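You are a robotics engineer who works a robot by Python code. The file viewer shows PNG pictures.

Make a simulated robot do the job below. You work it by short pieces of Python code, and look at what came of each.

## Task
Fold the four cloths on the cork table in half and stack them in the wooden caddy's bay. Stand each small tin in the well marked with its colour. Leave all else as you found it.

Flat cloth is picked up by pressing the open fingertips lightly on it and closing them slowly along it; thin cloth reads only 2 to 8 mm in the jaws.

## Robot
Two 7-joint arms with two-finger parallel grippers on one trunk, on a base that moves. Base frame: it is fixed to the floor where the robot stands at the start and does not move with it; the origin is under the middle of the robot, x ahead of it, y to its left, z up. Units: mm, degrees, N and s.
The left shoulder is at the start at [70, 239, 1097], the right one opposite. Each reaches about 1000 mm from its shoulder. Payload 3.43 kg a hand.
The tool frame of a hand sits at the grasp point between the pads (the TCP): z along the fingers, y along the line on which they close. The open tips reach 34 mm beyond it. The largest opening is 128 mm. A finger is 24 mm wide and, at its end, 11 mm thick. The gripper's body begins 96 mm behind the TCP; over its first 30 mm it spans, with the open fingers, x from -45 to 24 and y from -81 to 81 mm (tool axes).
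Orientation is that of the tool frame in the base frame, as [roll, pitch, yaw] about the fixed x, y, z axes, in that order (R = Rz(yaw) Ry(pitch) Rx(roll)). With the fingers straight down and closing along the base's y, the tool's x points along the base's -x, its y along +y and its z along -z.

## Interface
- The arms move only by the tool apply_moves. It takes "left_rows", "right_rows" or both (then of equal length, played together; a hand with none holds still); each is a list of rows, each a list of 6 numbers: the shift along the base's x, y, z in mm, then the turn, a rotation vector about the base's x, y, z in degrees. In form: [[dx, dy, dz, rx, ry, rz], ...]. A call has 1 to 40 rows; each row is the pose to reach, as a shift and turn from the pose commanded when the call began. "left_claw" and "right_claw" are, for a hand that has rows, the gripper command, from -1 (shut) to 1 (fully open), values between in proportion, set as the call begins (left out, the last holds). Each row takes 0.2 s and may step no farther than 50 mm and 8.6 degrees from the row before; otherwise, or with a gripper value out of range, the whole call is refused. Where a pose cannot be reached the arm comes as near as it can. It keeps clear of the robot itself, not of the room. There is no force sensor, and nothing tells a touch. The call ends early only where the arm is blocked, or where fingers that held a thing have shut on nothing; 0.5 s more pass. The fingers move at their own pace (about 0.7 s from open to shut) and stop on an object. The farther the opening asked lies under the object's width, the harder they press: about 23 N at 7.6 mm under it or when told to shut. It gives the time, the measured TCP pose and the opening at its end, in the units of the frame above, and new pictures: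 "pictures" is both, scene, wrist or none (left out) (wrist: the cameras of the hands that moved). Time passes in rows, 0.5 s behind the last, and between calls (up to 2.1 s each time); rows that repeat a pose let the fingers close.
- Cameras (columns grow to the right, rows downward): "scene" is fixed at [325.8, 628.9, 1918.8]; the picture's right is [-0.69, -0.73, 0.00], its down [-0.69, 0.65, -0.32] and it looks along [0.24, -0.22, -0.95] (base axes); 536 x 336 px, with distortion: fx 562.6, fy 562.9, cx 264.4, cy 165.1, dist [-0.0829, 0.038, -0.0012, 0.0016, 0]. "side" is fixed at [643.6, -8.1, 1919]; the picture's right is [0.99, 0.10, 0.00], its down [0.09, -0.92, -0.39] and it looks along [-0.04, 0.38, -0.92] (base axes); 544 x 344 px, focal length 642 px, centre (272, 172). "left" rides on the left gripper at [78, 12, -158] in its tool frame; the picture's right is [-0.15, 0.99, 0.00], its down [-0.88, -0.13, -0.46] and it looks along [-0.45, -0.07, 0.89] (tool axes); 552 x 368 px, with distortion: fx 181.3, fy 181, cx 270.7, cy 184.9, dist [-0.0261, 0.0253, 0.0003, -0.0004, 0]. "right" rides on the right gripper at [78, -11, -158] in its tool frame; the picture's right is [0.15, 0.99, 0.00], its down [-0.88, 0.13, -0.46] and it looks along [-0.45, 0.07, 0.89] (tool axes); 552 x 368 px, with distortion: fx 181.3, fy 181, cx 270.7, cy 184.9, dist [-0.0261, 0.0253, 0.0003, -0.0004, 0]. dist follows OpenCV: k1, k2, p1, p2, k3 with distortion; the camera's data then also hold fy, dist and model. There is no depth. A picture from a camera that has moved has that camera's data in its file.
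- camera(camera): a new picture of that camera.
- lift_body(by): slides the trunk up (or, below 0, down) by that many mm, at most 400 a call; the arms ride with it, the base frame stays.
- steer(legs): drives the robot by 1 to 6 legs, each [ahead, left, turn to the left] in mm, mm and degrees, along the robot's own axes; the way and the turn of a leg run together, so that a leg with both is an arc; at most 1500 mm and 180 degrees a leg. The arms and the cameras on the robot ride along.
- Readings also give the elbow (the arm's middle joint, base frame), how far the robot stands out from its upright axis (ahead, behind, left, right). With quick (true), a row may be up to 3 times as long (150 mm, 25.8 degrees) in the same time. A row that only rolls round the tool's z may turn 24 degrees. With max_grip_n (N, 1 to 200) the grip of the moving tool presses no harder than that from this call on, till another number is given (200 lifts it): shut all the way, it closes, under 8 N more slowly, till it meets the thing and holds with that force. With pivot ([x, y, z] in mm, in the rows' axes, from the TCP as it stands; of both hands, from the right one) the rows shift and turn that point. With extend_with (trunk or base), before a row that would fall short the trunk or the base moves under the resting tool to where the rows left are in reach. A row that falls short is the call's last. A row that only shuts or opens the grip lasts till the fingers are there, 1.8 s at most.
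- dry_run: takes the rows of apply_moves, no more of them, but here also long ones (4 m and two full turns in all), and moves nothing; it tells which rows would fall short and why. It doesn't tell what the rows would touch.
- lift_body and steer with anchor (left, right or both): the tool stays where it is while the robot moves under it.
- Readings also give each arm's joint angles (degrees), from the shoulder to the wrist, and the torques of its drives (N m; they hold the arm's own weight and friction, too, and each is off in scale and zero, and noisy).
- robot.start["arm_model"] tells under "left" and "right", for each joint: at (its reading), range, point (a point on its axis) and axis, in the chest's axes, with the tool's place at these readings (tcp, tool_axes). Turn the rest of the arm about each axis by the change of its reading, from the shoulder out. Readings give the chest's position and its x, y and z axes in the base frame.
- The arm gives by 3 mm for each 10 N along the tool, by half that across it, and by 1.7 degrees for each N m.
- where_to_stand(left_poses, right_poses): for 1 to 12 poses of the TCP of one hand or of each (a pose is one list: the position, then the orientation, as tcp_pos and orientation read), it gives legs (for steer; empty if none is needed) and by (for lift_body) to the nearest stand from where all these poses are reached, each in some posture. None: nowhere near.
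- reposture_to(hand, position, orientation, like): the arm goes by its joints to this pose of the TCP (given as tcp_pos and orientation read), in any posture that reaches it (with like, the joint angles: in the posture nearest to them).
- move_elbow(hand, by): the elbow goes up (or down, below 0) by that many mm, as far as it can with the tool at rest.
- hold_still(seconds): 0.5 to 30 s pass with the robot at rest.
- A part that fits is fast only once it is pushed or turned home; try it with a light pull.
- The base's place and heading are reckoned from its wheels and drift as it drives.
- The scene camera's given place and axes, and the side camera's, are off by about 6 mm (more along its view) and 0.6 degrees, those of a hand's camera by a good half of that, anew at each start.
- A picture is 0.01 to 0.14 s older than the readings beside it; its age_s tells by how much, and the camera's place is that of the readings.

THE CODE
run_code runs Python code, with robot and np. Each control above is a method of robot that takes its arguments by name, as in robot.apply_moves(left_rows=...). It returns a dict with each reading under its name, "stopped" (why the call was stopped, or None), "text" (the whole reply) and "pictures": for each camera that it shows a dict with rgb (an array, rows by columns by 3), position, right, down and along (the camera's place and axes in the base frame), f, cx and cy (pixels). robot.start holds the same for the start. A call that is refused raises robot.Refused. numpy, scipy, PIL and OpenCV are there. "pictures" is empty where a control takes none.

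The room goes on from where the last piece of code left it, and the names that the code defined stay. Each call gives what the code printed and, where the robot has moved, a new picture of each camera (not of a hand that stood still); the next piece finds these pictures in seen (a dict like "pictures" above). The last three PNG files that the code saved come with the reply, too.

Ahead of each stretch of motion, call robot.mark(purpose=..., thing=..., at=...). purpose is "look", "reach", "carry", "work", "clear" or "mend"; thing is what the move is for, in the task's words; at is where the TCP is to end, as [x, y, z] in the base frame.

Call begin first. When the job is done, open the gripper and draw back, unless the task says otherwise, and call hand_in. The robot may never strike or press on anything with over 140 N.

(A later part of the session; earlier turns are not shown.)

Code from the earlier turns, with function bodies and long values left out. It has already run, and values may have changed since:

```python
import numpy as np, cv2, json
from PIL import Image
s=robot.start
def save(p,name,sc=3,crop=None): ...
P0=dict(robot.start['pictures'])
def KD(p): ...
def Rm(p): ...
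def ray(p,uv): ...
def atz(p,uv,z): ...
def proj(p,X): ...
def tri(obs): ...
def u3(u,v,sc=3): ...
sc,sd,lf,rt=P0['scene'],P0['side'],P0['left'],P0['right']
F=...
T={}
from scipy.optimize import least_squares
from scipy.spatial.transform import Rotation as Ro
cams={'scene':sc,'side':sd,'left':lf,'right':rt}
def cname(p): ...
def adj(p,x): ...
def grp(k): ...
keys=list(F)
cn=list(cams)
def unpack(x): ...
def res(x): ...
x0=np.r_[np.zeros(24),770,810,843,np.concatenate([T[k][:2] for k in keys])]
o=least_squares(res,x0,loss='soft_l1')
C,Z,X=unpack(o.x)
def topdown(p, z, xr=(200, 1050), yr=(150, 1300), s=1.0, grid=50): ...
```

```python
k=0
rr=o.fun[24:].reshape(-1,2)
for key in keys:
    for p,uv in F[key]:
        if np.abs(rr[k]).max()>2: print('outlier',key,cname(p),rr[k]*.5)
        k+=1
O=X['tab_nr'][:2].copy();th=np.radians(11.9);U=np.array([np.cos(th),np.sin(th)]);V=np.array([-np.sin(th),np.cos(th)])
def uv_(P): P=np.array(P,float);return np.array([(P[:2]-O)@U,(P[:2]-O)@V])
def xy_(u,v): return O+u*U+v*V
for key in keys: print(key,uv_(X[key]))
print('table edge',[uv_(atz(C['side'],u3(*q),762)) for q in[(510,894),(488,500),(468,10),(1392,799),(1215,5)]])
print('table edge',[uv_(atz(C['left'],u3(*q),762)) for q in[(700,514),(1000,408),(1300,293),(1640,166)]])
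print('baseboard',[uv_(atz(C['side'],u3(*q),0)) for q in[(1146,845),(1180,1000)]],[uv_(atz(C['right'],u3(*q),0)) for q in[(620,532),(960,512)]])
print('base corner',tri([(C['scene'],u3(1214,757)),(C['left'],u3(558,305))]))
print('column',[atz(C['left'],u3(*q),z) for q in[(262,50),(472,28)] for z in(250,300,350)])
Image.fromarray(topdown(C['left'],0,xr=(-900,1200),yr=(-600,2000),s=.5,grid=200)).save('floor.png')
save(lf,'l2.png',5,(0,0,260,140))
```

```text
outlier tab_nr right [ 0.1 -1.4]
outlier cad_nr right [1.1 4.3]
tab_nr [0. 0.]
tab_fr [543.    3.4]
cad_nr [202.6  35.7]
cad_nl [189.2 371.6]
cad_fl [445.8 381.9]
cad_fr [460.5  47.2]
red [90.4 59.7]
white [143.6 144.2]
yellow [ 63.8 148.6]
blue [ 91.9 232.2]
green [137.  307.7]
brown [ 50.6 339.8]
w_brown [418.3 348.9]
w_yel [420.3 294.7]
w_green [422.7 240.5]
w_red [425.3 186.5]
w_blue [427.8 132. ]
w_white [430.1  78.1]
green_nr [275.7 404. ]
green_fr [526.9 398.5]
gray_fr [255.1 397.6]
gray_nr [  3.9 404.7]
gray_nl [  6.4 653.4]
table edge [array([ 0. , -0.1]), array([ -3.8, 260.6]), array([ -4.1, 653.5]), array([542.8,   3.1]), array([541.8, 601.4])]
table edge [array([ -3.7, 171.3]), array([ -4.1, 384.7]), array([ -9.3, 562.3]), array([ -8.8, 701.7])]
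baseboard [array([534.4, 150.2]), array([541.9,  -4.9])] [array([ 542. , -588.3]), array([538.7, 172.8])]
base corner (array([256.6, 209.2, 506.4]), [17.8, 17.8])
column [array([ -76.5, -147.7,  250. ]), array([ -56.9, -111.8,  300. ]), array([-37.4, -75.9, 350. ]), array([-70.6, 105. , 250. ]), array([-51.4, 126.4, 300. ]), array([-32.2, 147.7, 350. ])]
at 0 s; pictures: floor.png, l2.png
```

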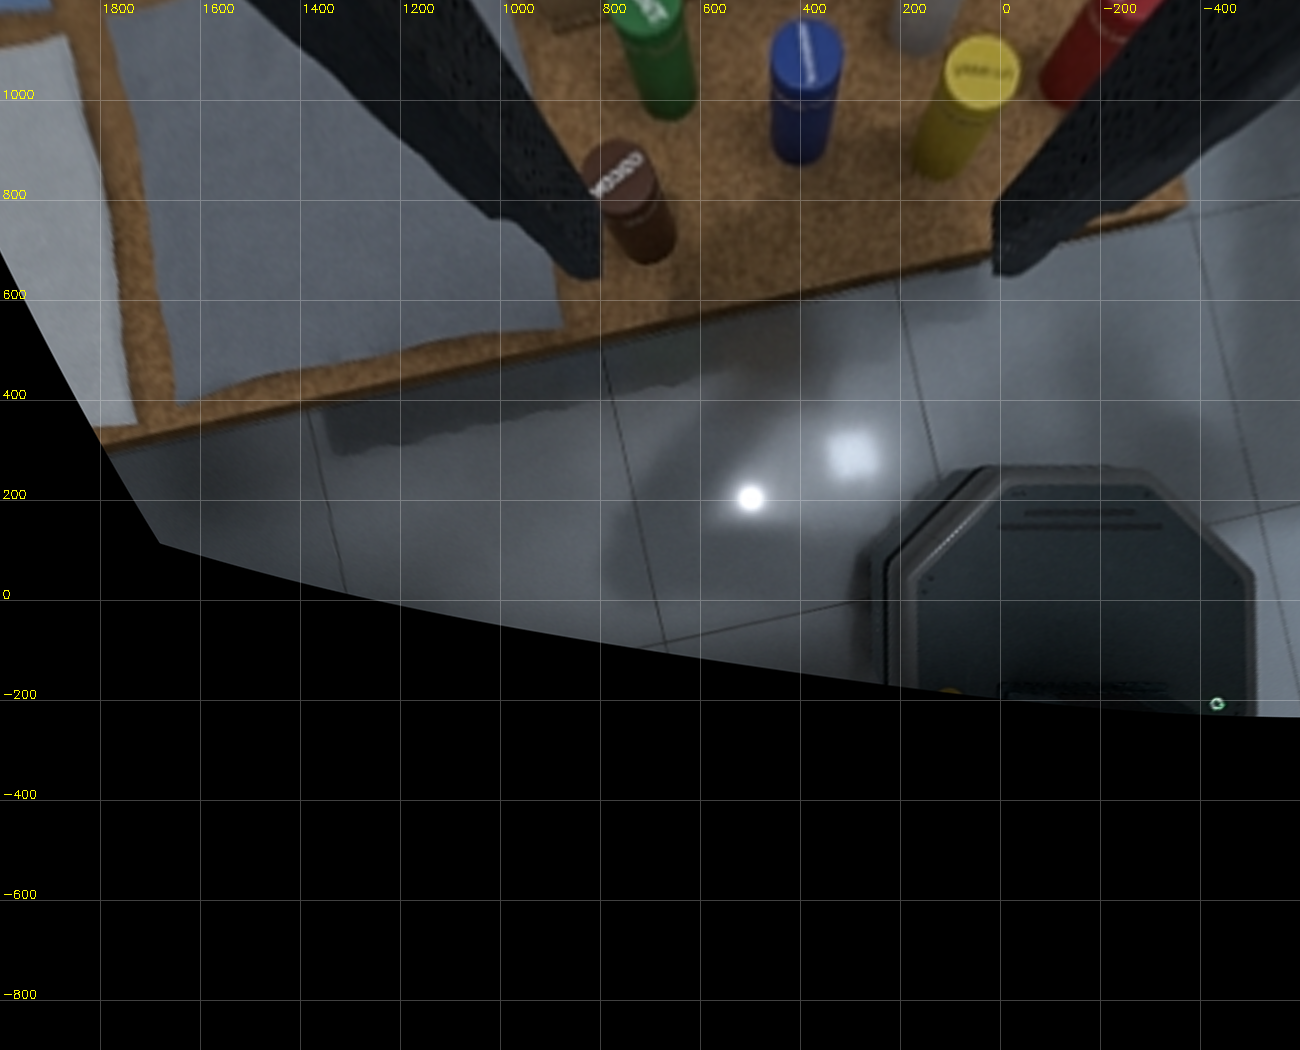

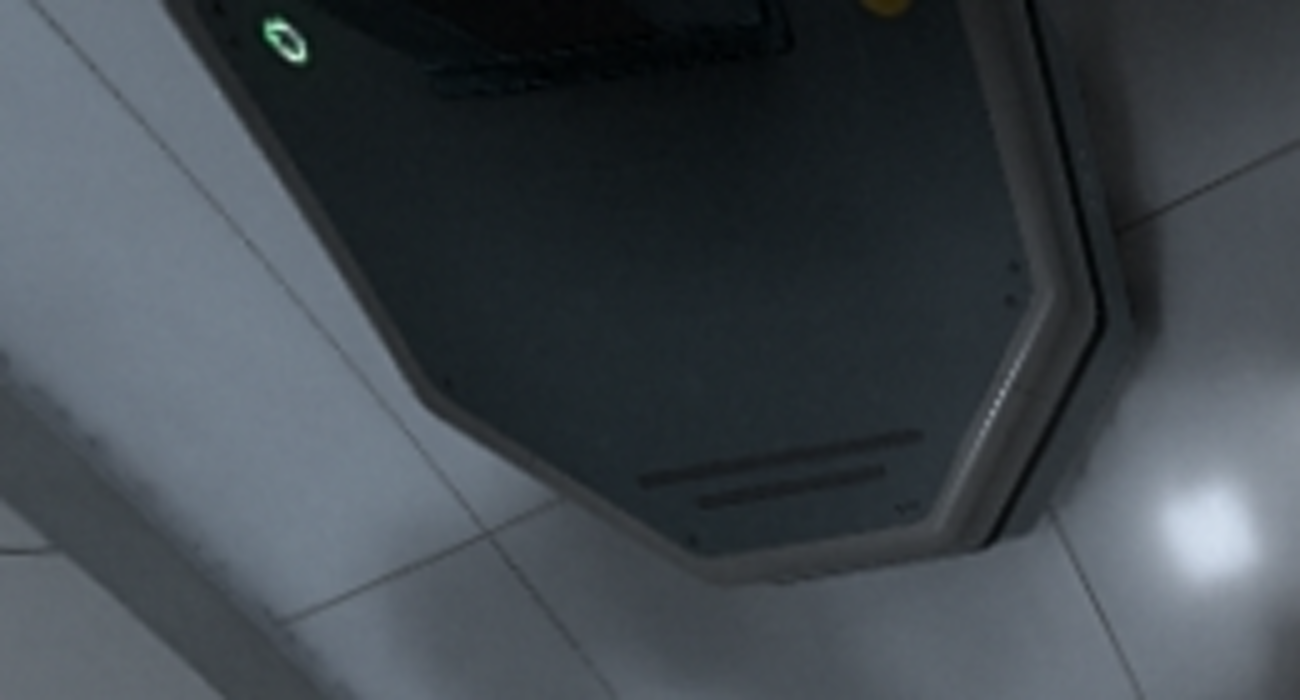

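```python
AM=robot.start['arm_model']
def fk(h,q):
    m=AM[h];R=np.eye(3);t=np.zeros(3);pts=[]
    for i in range(7):
        a=np.array(m['axis'][i]);a=a/np.linalg.norm(a);p=np.array(m['point'][i])
        pts.append(R@p+t)
        Ri=Ro.from_rotvec(a*np.radians(q[i]-m['at'][i])).as_matrix()
        t=R@(p-Ri@p)+t;R=R@Ri
    return R@np.array(m['tcp'])+t,R@np.array(m['tool_axes']).T,pts
def Rtool(xang,tilt=0):
    # fingers down, tool x at xang (deg, base); tilt>0: fingers lean to +u (hand toward robot)
    a=np.radians(xang);x=np.array([np.cos(a),np.sin(a),0]);z=np.array([0,0,-1.]);R=np.c_[x,np.cross(z,x),z]
    return Ro.from_rotvec(-np.radians(tilt)*np.r_[V,0]).as_matrix()@R
def ik(h,P,R,stand,q0,zc=1096.5):
    c=np.r_[xy_(stand[0],stand[1]),zc];Rb=Ro.from_euler('z',stand[2],degrees=True).as_matrix()
    Pc=Rb.T@(P-c);Rc=Rb.T@R;rg=np.array(AM[h]['range']);mid=rg.mean(1);hw=(rg[:,1]-rg[:,0])/2
    def f(q):
        p,r,_=fk(h,q);return np.r_[(p-Pc),Ro.from_matrix(r@Rc.T).as_rotvec()*300,1.5*((q-mid)/hw)**4]
    s_=least_squares(f,np.clip(q0,rg[:,0]+1,rg[:,1]-1),bounds=(rg[:,0],rg[:,1]),max_nfev=80)
    q=s_.x;return q,np.linalg.norm(s_.fun[:6]),np.min(np.minimum(q-rg[:,0],rg[:,1]-q))
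TH=11.9
def eul(R): return Ro.from_matrix(R).as_euler('xyz',degrees=True)
tg={'gray':(130,530,800,0),'green':(400,530,800,0),'white':(130,805,800,0),'blue':(400,805,800,0),'bayfar':(365,208,930,0),'baynear':(260,205,810,22)}
for stand in[(-220,500,TH),(-260,500,TH),(-300,500,TH)]:
    print(stand)
    for n,(u,v,z,t) in tg.items():
        for h,sg in(('left',1),('right',-1)):
            q,e,m=ik(h,np.r_[xy_(u,v+sg*100),z],Rtool(TH+90*sg,t),stand,np.array(AM[h]['at']))
            print('  ',n,h,q.round(0),round(e,1),round(m,1))
LP=[list(np.r_[xy_(u,v+100),z,eul(Rtool(TH+90,t))]) for u,v,z,t in tg.values()]
RP=[list(np.r_[xy_(u,v-100),z,eul(Rtool(TH-90,t))]) for u,v,z,t in tg.values()]
print(robot.where_to_stand(left_poses=LP,right_poses=RP)['text'])
```

```text
(-220, 500, 11.9)
   gray left [-66. 147.  50. 144.  81. -55.  16.] 35.5 0.0
   gray right [  92.   22. -105.  140.   80.  -79.   28.] 0.0 4.5
   green left [  90.   29. -100.   95.   89.  -80.  -24.] 0.0 34.9
   green right [  90.   22. -100.   92.   90.  -80.  -20.] 0.0 35.0
   white left [-32. 112.   6. 140.  81. -58. -30.] 0.0 4.2
   white right [ 88. -14. -98. 103.  86. -83.  27.] 0.0 9.0
   blue left [-62. 137.  31.  92. 114. -53. -60.] 0.0 4.1
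   blue right [ 86. -15. -95.  53.  89. -85. -21.] 0.0 7.5
   bayfar left [102. -10. -97.  67. 104. -87. -14.] 0.0 12.6
   bayfar right [ 107.   58. -104.  100.   99.  -89.  -49.] 0.0 25.7
   baynear left [  91.  -11. -102.  100.   69.  -86.   24.] 0.0 11.9
   baynear right [ 67.  78. -78. 135.  61. -74. -31.] 0.0 9.5
(-260, 500, 11.9)
   gray left [-66. 147.  50. 139.  83. -55.  11.] 30.8 0.0
   gray right [  92.   25. -104.  134.   82.  -79.   19.] 0.0 10.5
   green left [ 90.  27. -99.  86.  90. -81. -30.] 0.0 34.5
   green right [  90.   19. -100.   83.   91.  -81.  -27.] 0.0 34.4
   white left [-38. 117.  11. 134.  85. -53. -33.] 0.0 10.2
   white right [ 88. -12. -98.  98.  87. -83.  21.] 0.0 10.6
   blue left [ 82.  51. -87.  83.  86. -86. -59.] 0.1 28.9
   blue right [ 85. -20. -92.  38.  88. -86. -32.] 0.0 2.8
   bayfar left [100. -13. -96.  56. 103. -89. -22.] 0.0 10.0
   bayfar right [ 106.   54. -104.   92.   99.  -89.  -53.] 0.0 26.0
   baynear left [  90.  -10. -101.   95.   68.  -85.   18.] 0.0 13.2
   baynear right [ 71.  74. -80. 128.  63. -74. -33.] 0.0 15.9
(-300, 500, 11.9)
   gray left [-66. 147.  50. 133.  87. -54.   4.] 30.4 0.0
   gray right [  92.   26. -104.  127.   84.  -79.   12.] 0.0 16.8
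   green left [ 89.  23. -98.  76.  91. -81. -37.] 0.0 33.8
   green right [ 89.  16. -99.  72.  92. -81. -34.] 0.0 33.5
   white left [-43. 122.  15. 127.  90. -51. -36.] 0.0 16.5
   white right [ 88. -11. -98.  93.  88. -82.  14.] 0.0 11.7
   blue left [ 87.  46. -96.  72.  91. -82. -64.] 0.0 32.7
   blue right [ 84. -23. -90.  27.  85. -85. -40.] 14.5 0.0
   bayfar left [ 98. -17. -95.  41. 101. -91. -32.] 0.0 5.6
   bayfar right [ 105.   49. -104.   83.  100.  -89.  -58.] 0.0 26.1
   baynear left [  89.   -9. -100.   89.   68.  -84.   11.] 0.0 14.0
   baynear right [ 74.  70. -82. 121.  64. -73. -36.] 0.0 22.6
legs: [[225.0, 600.0, 0.0], [0.0, 0.0, 30.0]]
by: 200.0
at 0 s; pictures: scene, side
```

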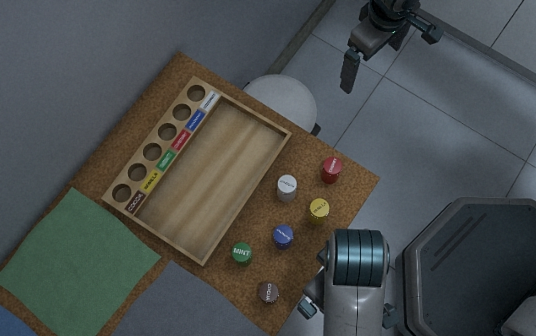

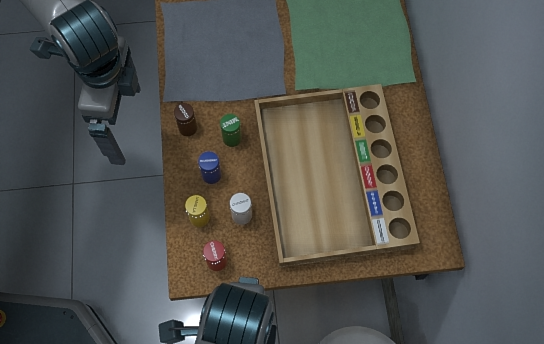

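```python
b=np.array(robot.start['robot x, y, heading'][:2]);d=xy_(-245,512)-b
h2=np.radians(TH)/2;leg=Ro.from_euler('z',-h2).as_matrix()[:2,:2]@d/(np.sin(h2)/h2)
print(leg)
robot.mark(purpose='reach',thing='the four cloths',at=[*map(float,xy_(347,624)),950.])
r=robot.steer(legs=[[float(leg[0]),float(leg[1]),TH]])
print(r['text'])
P1={n:robot.camera(camera=n)['pictures'][n] for n in('scene','side','left','right')}
save(P1['left'],'left.png');save(P1['right'],'right.png')
```

```text
[151.6 643.2]
time: 3.9
left_tcp_pos: [318.7, 1186.8, 962.7]
left_orientation: [180.0, -0.1, -167.7]
left_width: 128.2
left_joint angles: [-4.8, 86.2, 28.5, 134.8, 104.3, -109.4, 46.3]
left_joint torques: [7.13, 25.48, 7.44, -1.07, -0.16, 0.1, 0.03]
left_elbow: [37.0, 1334.0, 1082.0]
right_tcp_pos: [637.5, 893.1, 950.1]
right_orientation: [-179.9, 0.0, -167.8]
right_width: 128.2
right_joint angles: [95.6, 0.8, -83.5, 79.9, 94.2, -97.4, 79.6]
right_joint torques: [26.14, -2.26, 10.1, 2.07, -0.03, -0.35, 0.52]
right_elbow: [612.0, 557.0, 1142.0]
trunk travel left (down, up): [-577.0, 363.0]
robot x, y, heading: [81.7, 663.2, 12.2]
stands out: [640.0, 300.0, 750.0, 300.0]
chest position: [85.4, 663.0, 1096.5]
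chest axes: [[0.9775, 0.2107, -0.0033], [-0.2107, 0.9776, -0.0016], [0.0029, 0.0022, 1.0]]
at 4 s; pictures: scene, right, left, side, left.png, right.png
```

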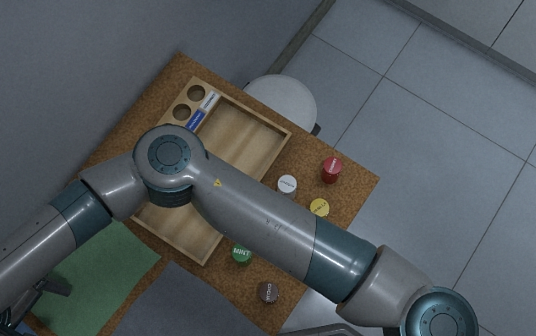

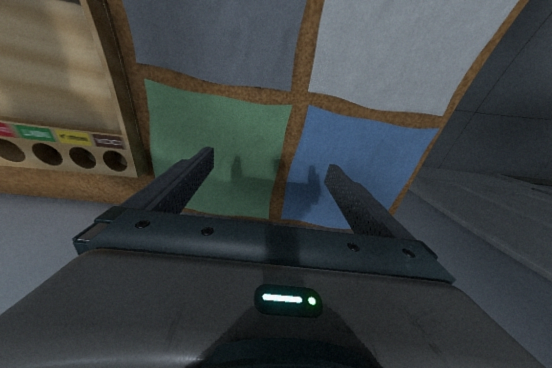

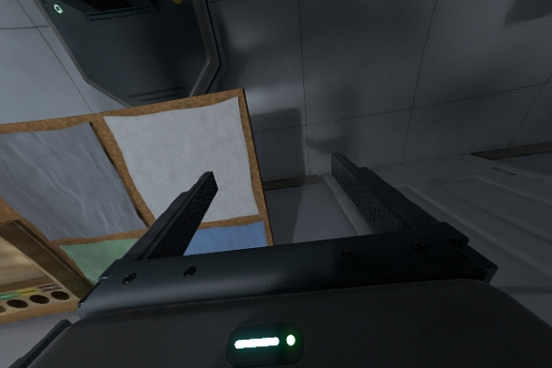

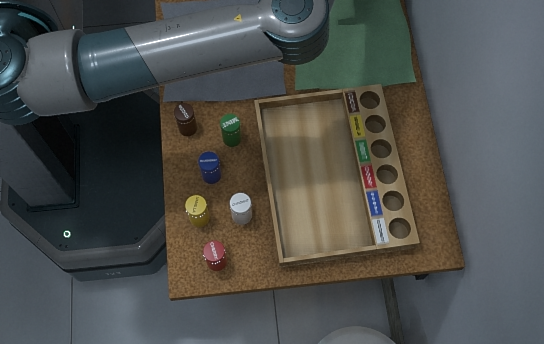

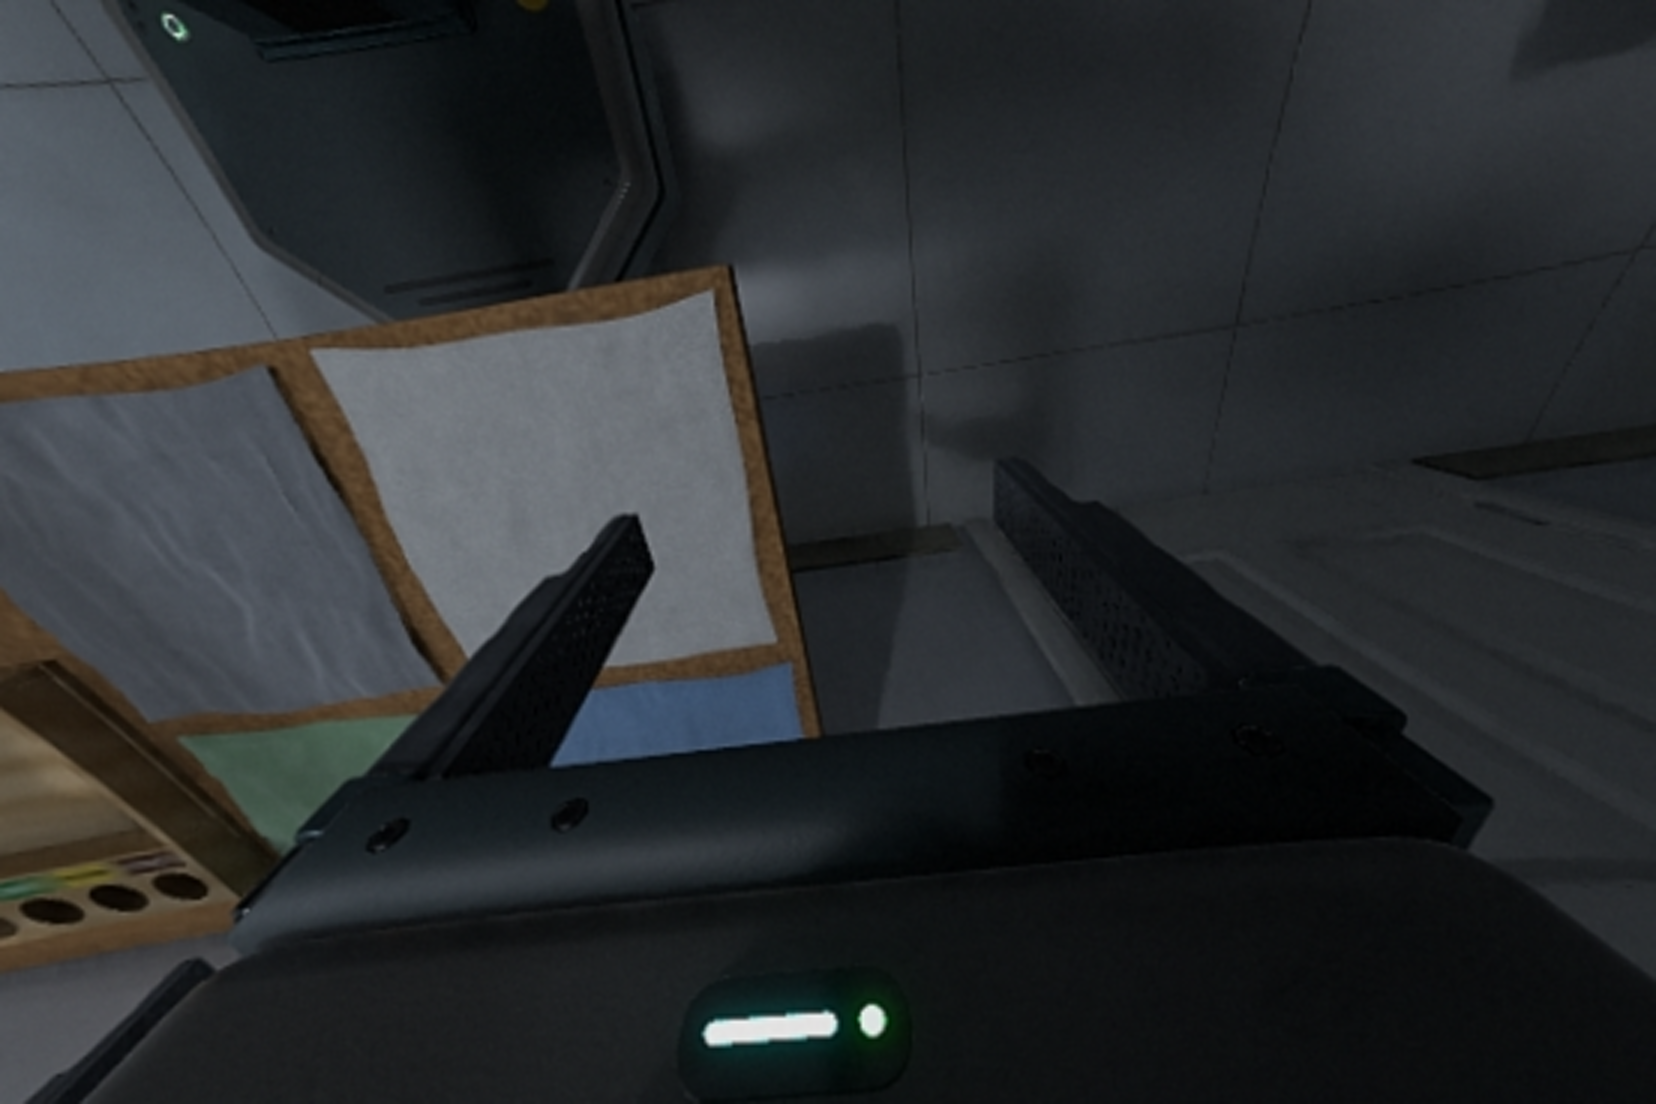

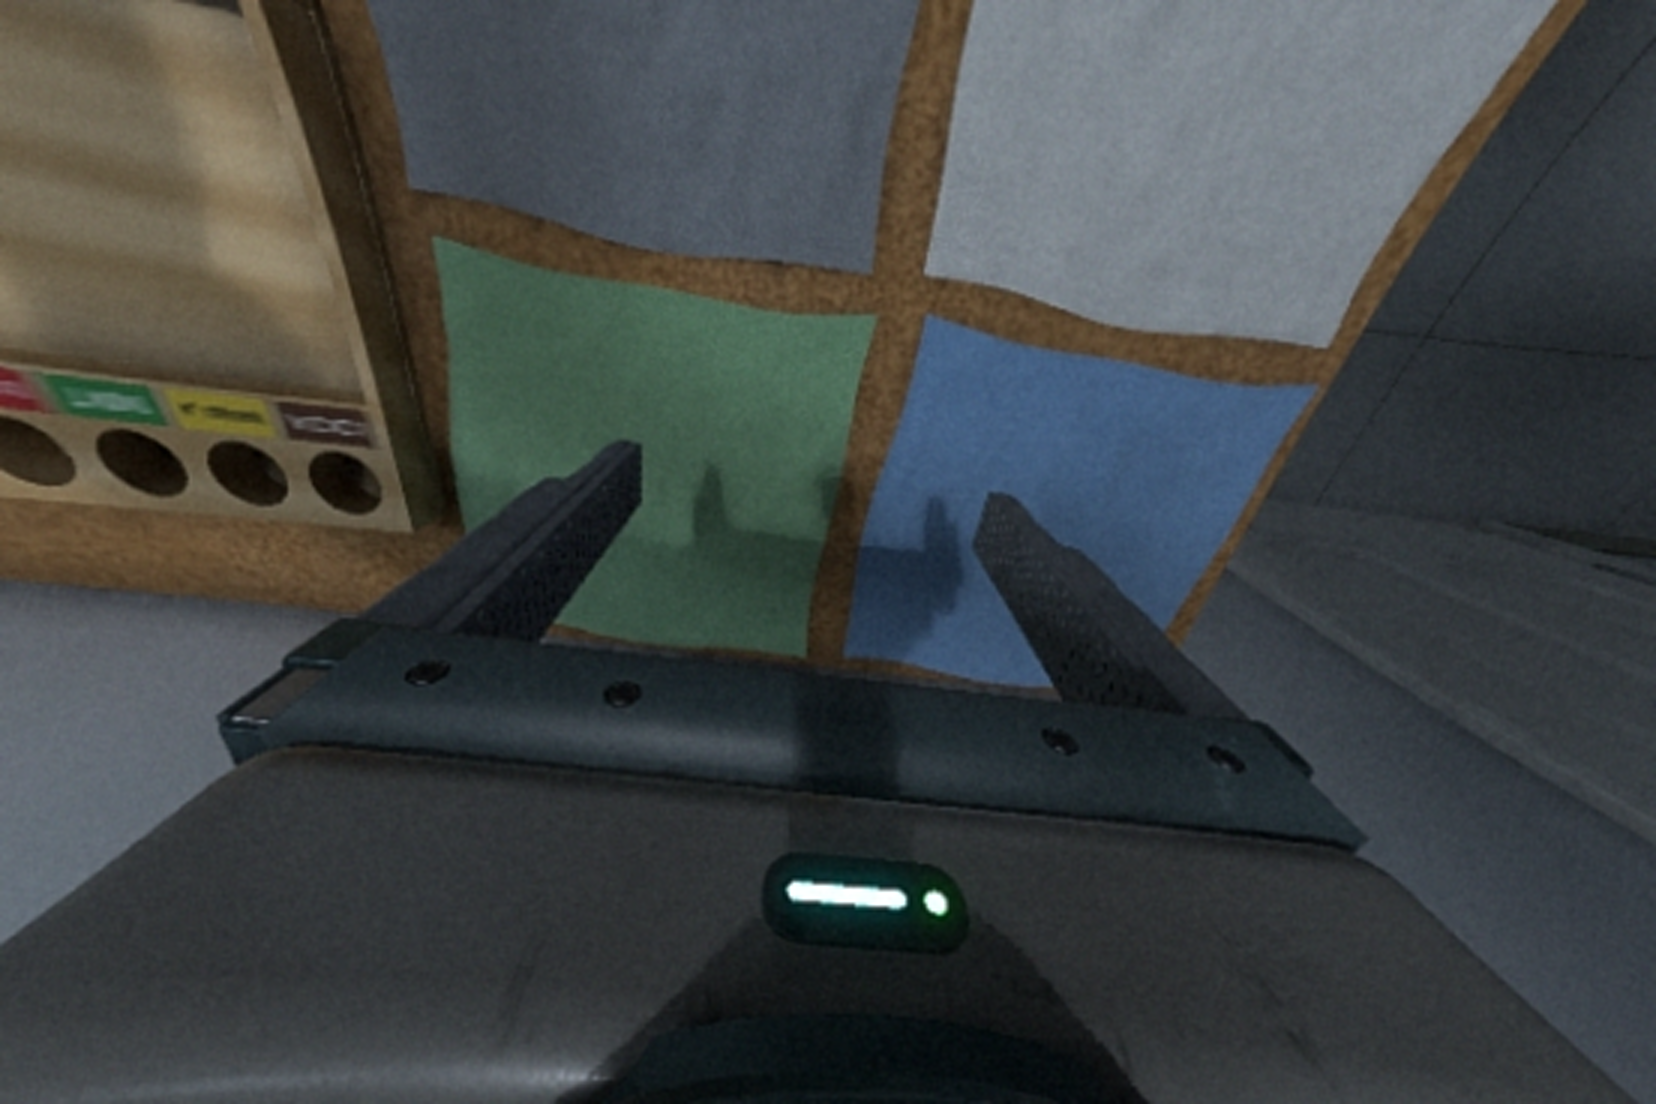

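```python
PICS={'sc':('scene',0,sc),'sd':('side',0,sd),'l0':('left',0,lf),'r0':('right',0,rt),'l1':('left',1,P1['left']),'r1':('right',1,P1['right'])}
idn={'scene':'sc','side':'sd','left':'l0','right':'r0'}
OB={k:[(idn[cname(p)],u3(*uv)) for p,uv in v] for k,v in F.items()}
OB['cad_nr']=OB['cad_nr'][:2]
def add(pid,d,s=3):
    for k,uv in d.items(): OB.setdefault(k,[]).append((pid,u3(*uv,s)))
add('l0',{'green_nl':(1421,633),'gray_fl':(1418,619),'white_nr':(1570,211),'white_fr':(1462,598),'blue_nr':(1465,616)})
add('l1',{'gray_nl':(268,367),'white_nr':(311,350),'white_nl':(713,290),'tab_nl':(727,266),'white_fl':(777,641),'blue_nl':(792,664),'gray_fr':(150,723),'gray_fl':(440,684),'green_nr':(179,738),'w_brown':(182,886),'w_yel':(118,898),'w_green':(52,910),'cad_nl':(43,661)})
add('r1',{'gray_fr':(409,189),'gray_fl':(873,274),'green_nr':(432,237),'green_nl':(877,316),'green_fl':(806,657),'white_fr':(925,274),'white_fl':(1329,348),'blue_nr':(926,315),'blue_nl':(1317,385),'blue_fr':(843,657),'w_brown':(345,482),'w_yel':(248,473),'w_green':(142,463),'cad_fl':(413,531)})
def grp(k):
    if k.startswith('tab'): return 0,0
    if k.startswith('cad') or k.startswith('w_'): return 1,0
    if '_' in k: return 0,2.0
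    return 2,0
def se2(p,d):
    R=Ro.from_euler('z',d[2],degrees=True).as_matrix();c=np.array([85,663,0.]);q=dict(p)
    q['position']=R@(np.array(p['position'])-c)+c+np.r_[d[:2],0]
    for k in('right','down','along'): q[k]=R@np.array(p[k])
    return q
def adjc(p,x):
    M=Rm(p).T;return adj(p,np.r_[M@x[:3],M@x[3:6]])
def camfix(n,p,ep=1,par=None):
    par=PAR if par is None else par
    q=adjc(p,par[6*cn.index(n):6*cn.index(n)+6])
    return se2(q,par[24:27]) if(ep==0 or n in('scene','side')) else q
EXTRA=[]
def bundle(verbose=True):
    global PAR,Z,X,CP
    keys=list(OB);hp=[k for k,v in PICS.items() if v[0] in('left','right')]
    n0=30+6*len(hp)
    def unp(x):
        Cc={}
        for k,(n,ep,p) in PICS.items():
            q=camfix(n,p,ep,x)
            if k in hp: i=30+6*hp.index(k);q=adj(q,x[i:i+6])
            Cc[k]=q
        Xs={k:np.r_[x[n0+2*i:n0+2*i+2],x[27+grp(k)[0]]+grp(k)[1]] for i,k in enumerate(keys)}
        return Cc,Xs
    by={pid:[(k,uv) for k in keys for q,uv in OB[k] if q==pid] for pid in PICS}
    def res(x):
        Cc,Xs=unp(x);r=[]
        for i,n in enumerate(cn):
            s_=([3.5,3.5,7],0.4) if n in('scene','side') else ([2,2,3.5],0.22)
            r+=list(x[6*i:6*i+3]/s_[0])+list(x[6*i+3:6*i+6]/s_[1])
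        r+=list(x[24:27]/[15,15,1.5])
        r+=list((x[30:n0].reshape(-1,6)/[.6,.6,.6,.08,.08,.08]).ravel())
        for pid,l in by.items():
            if l: r+=list(((proj(Cc[pid],[Xs[k] for k,_ in l])-[uv for _,uv in l])/0.45).ravel())
        for f in EXTRA: r+=list(np.atleast_1d(f(x,Cc,Xs)))
        return np.array(r)
    x0=np.r_[np.zeros(27),Z,np.zeros(n0-30),np.concatenate([atz(PICS[OB[k][0][0]][2],OB[k][0][1],Z[grp(k)[0]])[:2] for k in keys])]
    o=least_squares(res,x0,loss='soft_l1',f_scale=1.5,x_scale='jac')
    PAR=o.x[:30].copy();Z=PAR[27:30].copy();CP,X=unp(o.x)
    sg=np.sqrt(np.diag(np.linalg.inv(o.jac.T@o.jac)))
    if verbose:
        with np.printoptions(precision=2): print(PAR[:24].reshape(4,6),'drift',PAR[24:27],'Z',Z,sg[27:30])
        i=n0-3
        for pid,l in by.items():
            for k,_ in l:
                e=o.fun[i:i+2]*.45;i+=2
                if np.abs(e).max()>1.0: print('outlier',pid,k,e)
bundle()
for k in X: print(k,X[k],uv_(X[k]))
Image.fromarray(topdown(CP['r1'],Z[0]+2,xr=(200,950),yr=(500,1300),s=1.5)).save('r_td.png')
Image.fromarray(topdown(CP['l1'],Z[0]+2,xr=(200,950),yr=(500,1300),s=1.5)).save('l_td.png')
```

```text
[[-0.63  0.35 12.06 -0.14 -0.57 -0.32]
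 [ 0.82 -0.63 -2.79 -0.05 -0.23 -0.07]
 [-0.7  -2.85  0.22  0.6  -0.1   0.22]
 [-0.    2.43 -1.86 -0.01  0.18  0.26]] drift [-0.4   5.14  0.06] Z [765.28 797.4  835.01] [3.4  3.28 3.09]
outlier sc tab_nr [-0.4 -1.1]
outlier sc cad_nl [-1.3  0.6]
outlier l0 tab_nr [-0.5  1.4]
outlier l0 gray_fl [-1.  -1.7]
outlier l1 cad_nl [-18.9   9.9]
outlier l1 gray_nl [ 1.5 -0.3]
outlier l1 gray_fl [2.1 0.1]
tab_nr [432.5 213.1 765.3] [2.4 6.7]
tab_fr [960.3 327.6 765.3] [542.5   9.9]
cad_nr [622.6 290.2 797.4] [204.3  42.9]
cad_nl [540.6 615.5 797.4] [191.1 378.1]
cad_fl [788.2 677.3 797.4] [446.1 387.6]
cad_fr [871.2 353.5 797.4] [460.6  53.5]
red [507.9 289.7 835. ] [92. 66.]
white [542.4 383.1 835. ] [145.  150.4]
yellow [463.6 371.1 835. ] [ 65.4 154.9]
blue [474.1 458.5 835. ] [ 93.6 238.2]
green [502.7 541.4 835. ] [138.8 313.4]
brown [411.7 555.  835. ] [ 52.5 345.5]
w_brown [768.1 638.8 797.4] [418.5 354. ]
w_yel [781.3 586.2 797.4] [420.6 299.9]
w_green [794.8 533.8 797.4] [423.  245.8]
w_red [808.4 482.1 797.4] [425.7 192.4]
w_blue [822.1 429.5 797.4] [428.2 138.1]
w_white [835.3 377.4 797.4] [430.4  84.3]
green_nr [618.4 663.7 767.3] [277.2 409.3]
green_fr [863.7 709.  767.3] [526.6 403. ]
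gray_fr [599.6 652.3 767.3] [256.4 402. ]
gray_nr [352.7 608.5 767.3] [  5.8 410. ]
gray_nl [303.8 851.2 767.3] [  8.  657.6]
green_nl [569.  907.6 767.3] [279.2 658.1]
gray_fl [549.8 897.  767.3] [258.2 651.7]
white_nr [292.6 876.7 767.3] [  2.3 684.8]
white_fr [539.4 924.2 767.3] [253.6 680.4]
blue_nr [558.2 933.5 767.3] [273.9 685.7]
white_nl [ 243.2 1121.   767.3] [  4.4 934.1]
tab_nl [ 230.2 1128.9  765.3] [ -6.7 944.5]
white_fl [ 490.3 1167.3  767.3] [255.7 928.4]
blue_nl [ 509.9 1178.3  767.3] [277.2 935.2]
green_fl [814.9 954.6 767.3] [529.5 653.3]
blue_fr [804.8 981.8 767.3] [525.2 682.1]
at 4 s; pictures: r_td.png, l_td.png
```

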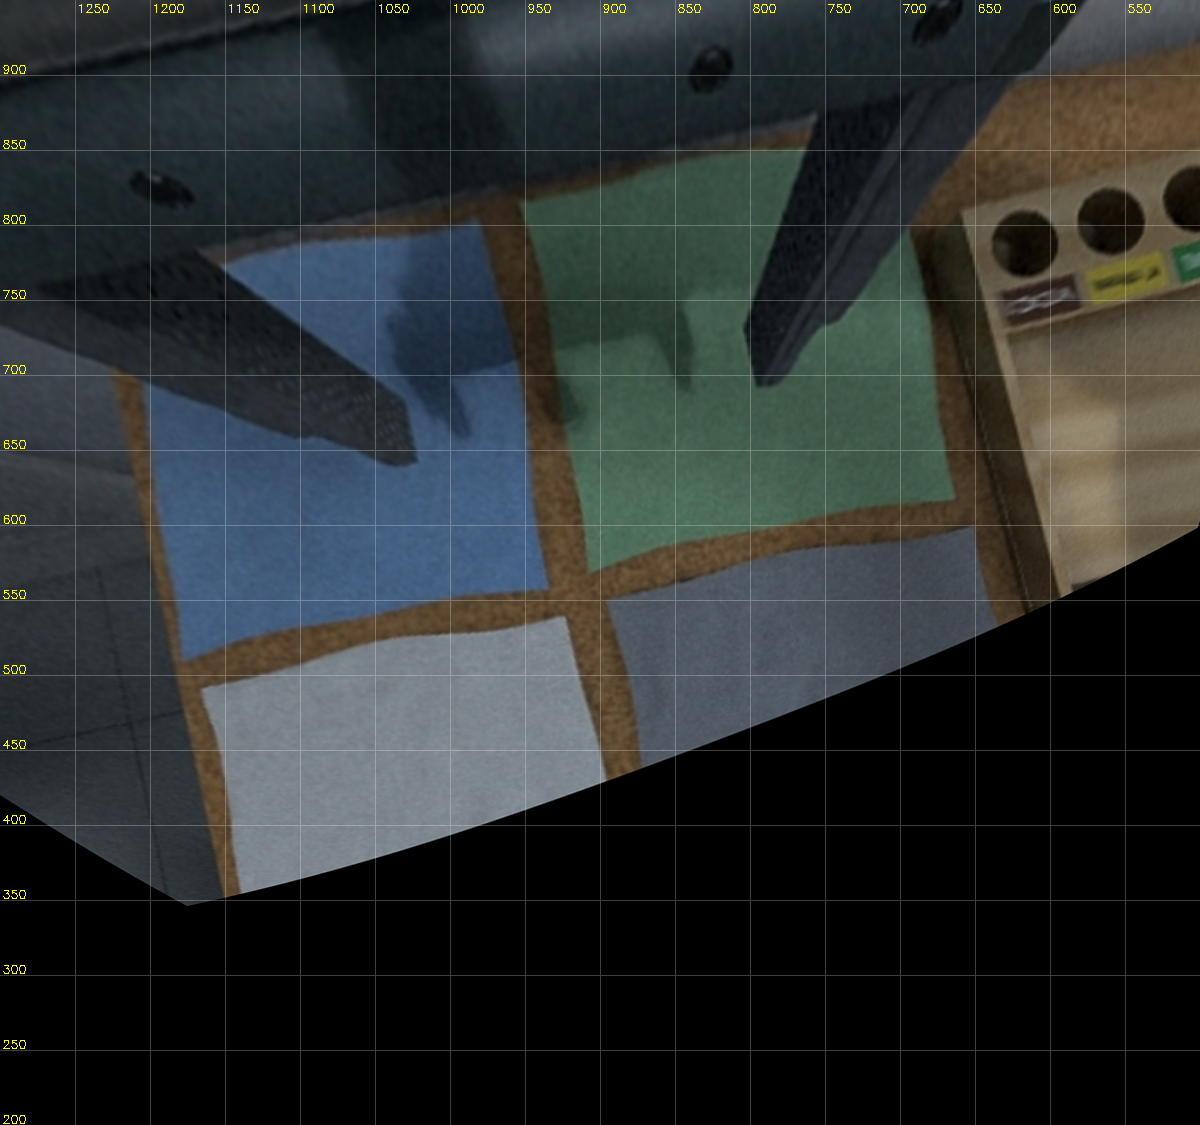

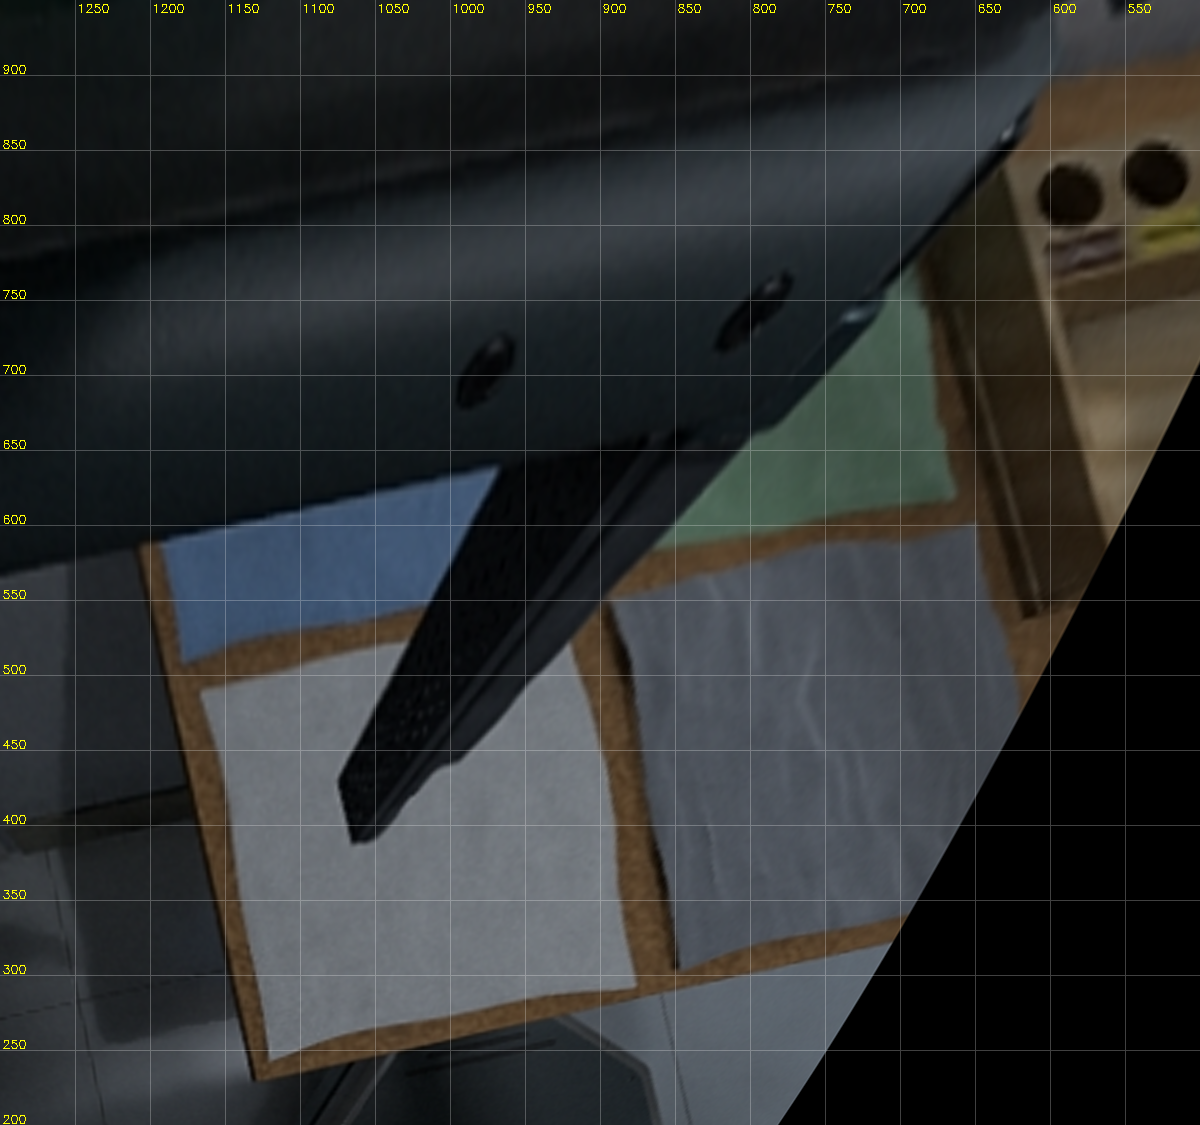

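```python
OB['cad_nl']=[o_ for o_ in OB['cad_nl'] if o_[0]!='l1']
bundle(False)
LAST=r
def pose(h,r=None):
    r=r or LAST
    return np.array(r[h+'_tcp_pos'],float),Ro.from_euler('xyz',r[h+'_orientation'],degrees=True).as_matrix()
CMD={h:pose(h) for h in('left','right')}
def W(u,v,z): return np.r_[xy_(u,v),z]
def torows(h,poses):
    p0,R0=CMD[h]
    return [[float(a) for a in np.r_[p-p0,np.degrees(Ro.from_matrix(R@R0.T).as_rotvec())]] for p,R in poses]
def interp(a,b,t):
    return a[0]+(b[0]-a[0])*t,Ro.from_rotvec(Ro.from_matrix(b[1]@a[1].T).as_rotvec()*t).as_matrix()@a[1]
def ease(n):
    w=np.minimum(1,np.minimum(np.arange(n)+1,n-np.arange(n))/2.5);return np.cumsum(w)/w.sum()
def line(a,b,n=None,step=42,rs=7.5):
    if n is None:
        d=np.linalg.norm(b[0]-a[0]);an=np.degrees(Ro.from_matrix(b[1]@a[1].T).magnitude());n=1
        while np.diff(np.r_[0,ease(n)]).max()*max(d/step,an/rs)>1: n+=1
    return [interp(a,b,t) for t in ease(n)]
def mv(L=None,R=None,dry=False,show=True,**kw):
    global LAST
    a={}
    if L is not None: a['left_rows']=torows('left',L)
    if R is not None: a['right_rows']=torows('right',R)
    if dry:
        r=robot.dry_run(**a);print(r['text']);return r
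    r=robot.apply_moves(**a,**kw);LAST=r
    for h,Pq in(('left',L),('right',R)):
        if Pq is not None:
            CMD[h]=Pq[-1] if not r['stopped'] else pose(h,r)
            if show:
                p,Rr=pose(h,r);print(h,'uv',uv_(p),'z',round(p[2],1),'err',p-Pq[-1][0],'rot',np.degrees(Ro.from_matrix(Rr@Pq[-1][1].T).as_rotvec()),'w',r[h+'_width'],'q',np.round(r[h+'_joint angles']),'tq',r[h+'_joint torques'])
    if r['stopped']: print('STOPPED',r['stopped'],r['text'])
    return r
def claw(w): return float(np.clip(w/64-1,-1,1))
def grasp_poses(c,z,inset=30):
    a=(X[c+'_nr']+X[c+'_fr'])[:2]/2;b=(X[c+'_nl']+X[c+'_fl'])[:2]/2
    d=(b-a)/np.linalg.norm(b-a);an=np.degrees(np.arctan2(d[1],d[0]))
    return (np.r_[b-d*inset,z],Rtool(an)),(np.r_[a+d*inset,z],Rtool(an-180))
gL,gR=grasp_poses('green',865)
print(uv_(gL[0]),uv_(gR[0]))
n=max(len(line(CMD['left'],gL)),len(line(CMD['right'],gR)));print(n)
_=mv(line(CMD['left'],gL,n),line(CMD['right'],gR,n),dry=True)
ST=(*uv_(r['chest position']),12.2)
q1,e,m=ik('left',gL[0],gL[1],ST,np.array([90,29,-100,90,89,-80,-24.]));print(q1,e,m)
q0=np.array(r['left_joint angles']);Rb=Ro.from_euler('z',12.2,degrees=True).as_matrix()
for t in np.linspace(0,1,9):
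    p,R_,pts=fk('left',q0+(q1-q0)*t);w=Rb@p+r['chest position'];el=Rb@pts[3]+r['chest position'];print(uv_(w),w[2].round(),R_[:,2],uv_(el),el[2].round())
```

```text
[405.8 625.9] [403.6 436.3]
14
left hand would fall short: row 11, 12, 13, 14 (row 11: joint 1, 2 at its end (1 is at the shoulder); short by 12.0 mm and 2.0 degrees; the last pose is in reach with the trunk moved by 200.0 mm; with extend_with the robot looks for a place from which the rows are in reach)
[  97.    24.4 -100.9   87.9   97.   -82.2  -28.6] 0.001613593573782669 32.76277230603952
[ 88.6 981.3] 967.0 [ 0.  0. -1.] [-154.  1184.4] 1084.0
[119.8 961.9] 928.0 [-0.  -0.2 -1. ] [-138.8 1177.3] 1025.0
[161.7 922.3] 893.0 [-0.  -0.4 -0.9] [-100.  1160.2] 976.0
[208.5 864.7] 867.0 [-0.1 -0.5 -0.9] [ -42.8 1133.5] 945.0
[253.  795.5] 853.0 [-0.1 -0.5 -0.9] [  24.8 1098.5] 938.0
[290.9 725.4] 847.0 [-0.2 -0.5 -0.9] [  93.4 1056.4] 957.0
[323.8 666.8] 845.0 [-0.2 -0.4 -0.9] [ 153.8 1009. ] 1001.0
[359.2 631.1] 848.0 [-0.1 -0.2 -1. ] [198.1 958.3] 1065.0
[405.8 625.9] 865.0 [ 0. -0. -1.] [220.7 905.8] 1142.0
at 4 s; pictures: scene, side
```

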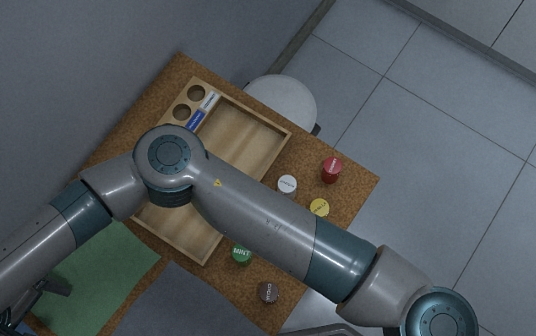

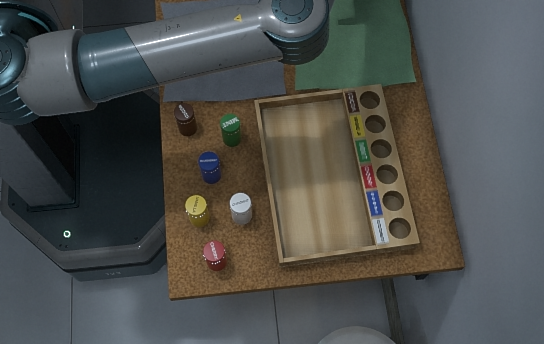

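```python
gL,gR=grasp_poses('green',885)
robot.mark(purpose='reach',thing='green cloth',at=[float(a) for a in gR[0]])
r=mv(R=line(CMD['right'],gR),right_claw=claw(56))
robot.mark(purpose='reach',thing='green cloth',at=[float(a) for a in gL[0]])
r=robot.reposture_to(hand='left',position=[float(a) for a in gL[0]],orientation=[float(a) for a in eul(gL[1])],like=[float(a) for a in q1])
print(r['text']);LAST=r;CMD['left']=gL
def pics(names=('scene','side','left','right')): return {n:robot.camera(camera=n)['pictures'][n] for n in names}
P2=pics()
save(P2['left'],'left.png');save(P2['right'],'right.png')
```

```text
right uv [403.  436.8] z 885.6 err [-0.7  0.4  0.6] rot [-0.   0.2 -0. ] w 55.8 q [ 90.  23. -85.  88.  90. -95. -24.] tq [28.4, -1.84, 12.07, 2.89, 0.15, -0.46, 0.7]
time: 14.0
left_tcp_pos: [699.8, 902.4, 884.7]
left_orientation: [-179.9, 0.1, 101.1]
left_width: 128.2
left_joint angles: [97.2, 25.1, -96.9, 88.9, 96.5, -86.1, -27.9]
left_joint torques: [29.25, -0.2, 9.61, 0.18, -0.03, 0.11, 0.08]
left_elbow: [458.0, 1143.0, 1142.0]
right_tcp_pos: [735.7, 715.8, 886.3]
right_orientation: [179.8, 0.0, -78.8]
right_width: 55.8
right_joint angles: [89.8, 22.9, -85.0, 88.4, 89.7, -94.9, -23.5]
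right_joint torques: [27.5, -1.62, 11.05, 2.93, -0.02, -0.41, 0.66]
right_elbow: [628.0, 394.0, 1097.0]
trunk travel left (down, up): [-577.0, 363.0]
robot x, y, heading: [81.8, 663.4, 12.2]
stands out: [740.0, 300.0, 470.0, 450.0]
chest position: [87.5, 661.9, 1095.1]
chest axes: [[0.9775, 0.2107, -0.005], [-0.2107, 0.9775, -0.0001], [0.0048, 0.0011, 1.0]]
at 14 s; pictures: scene, right, left, side, left.png, right.png
```

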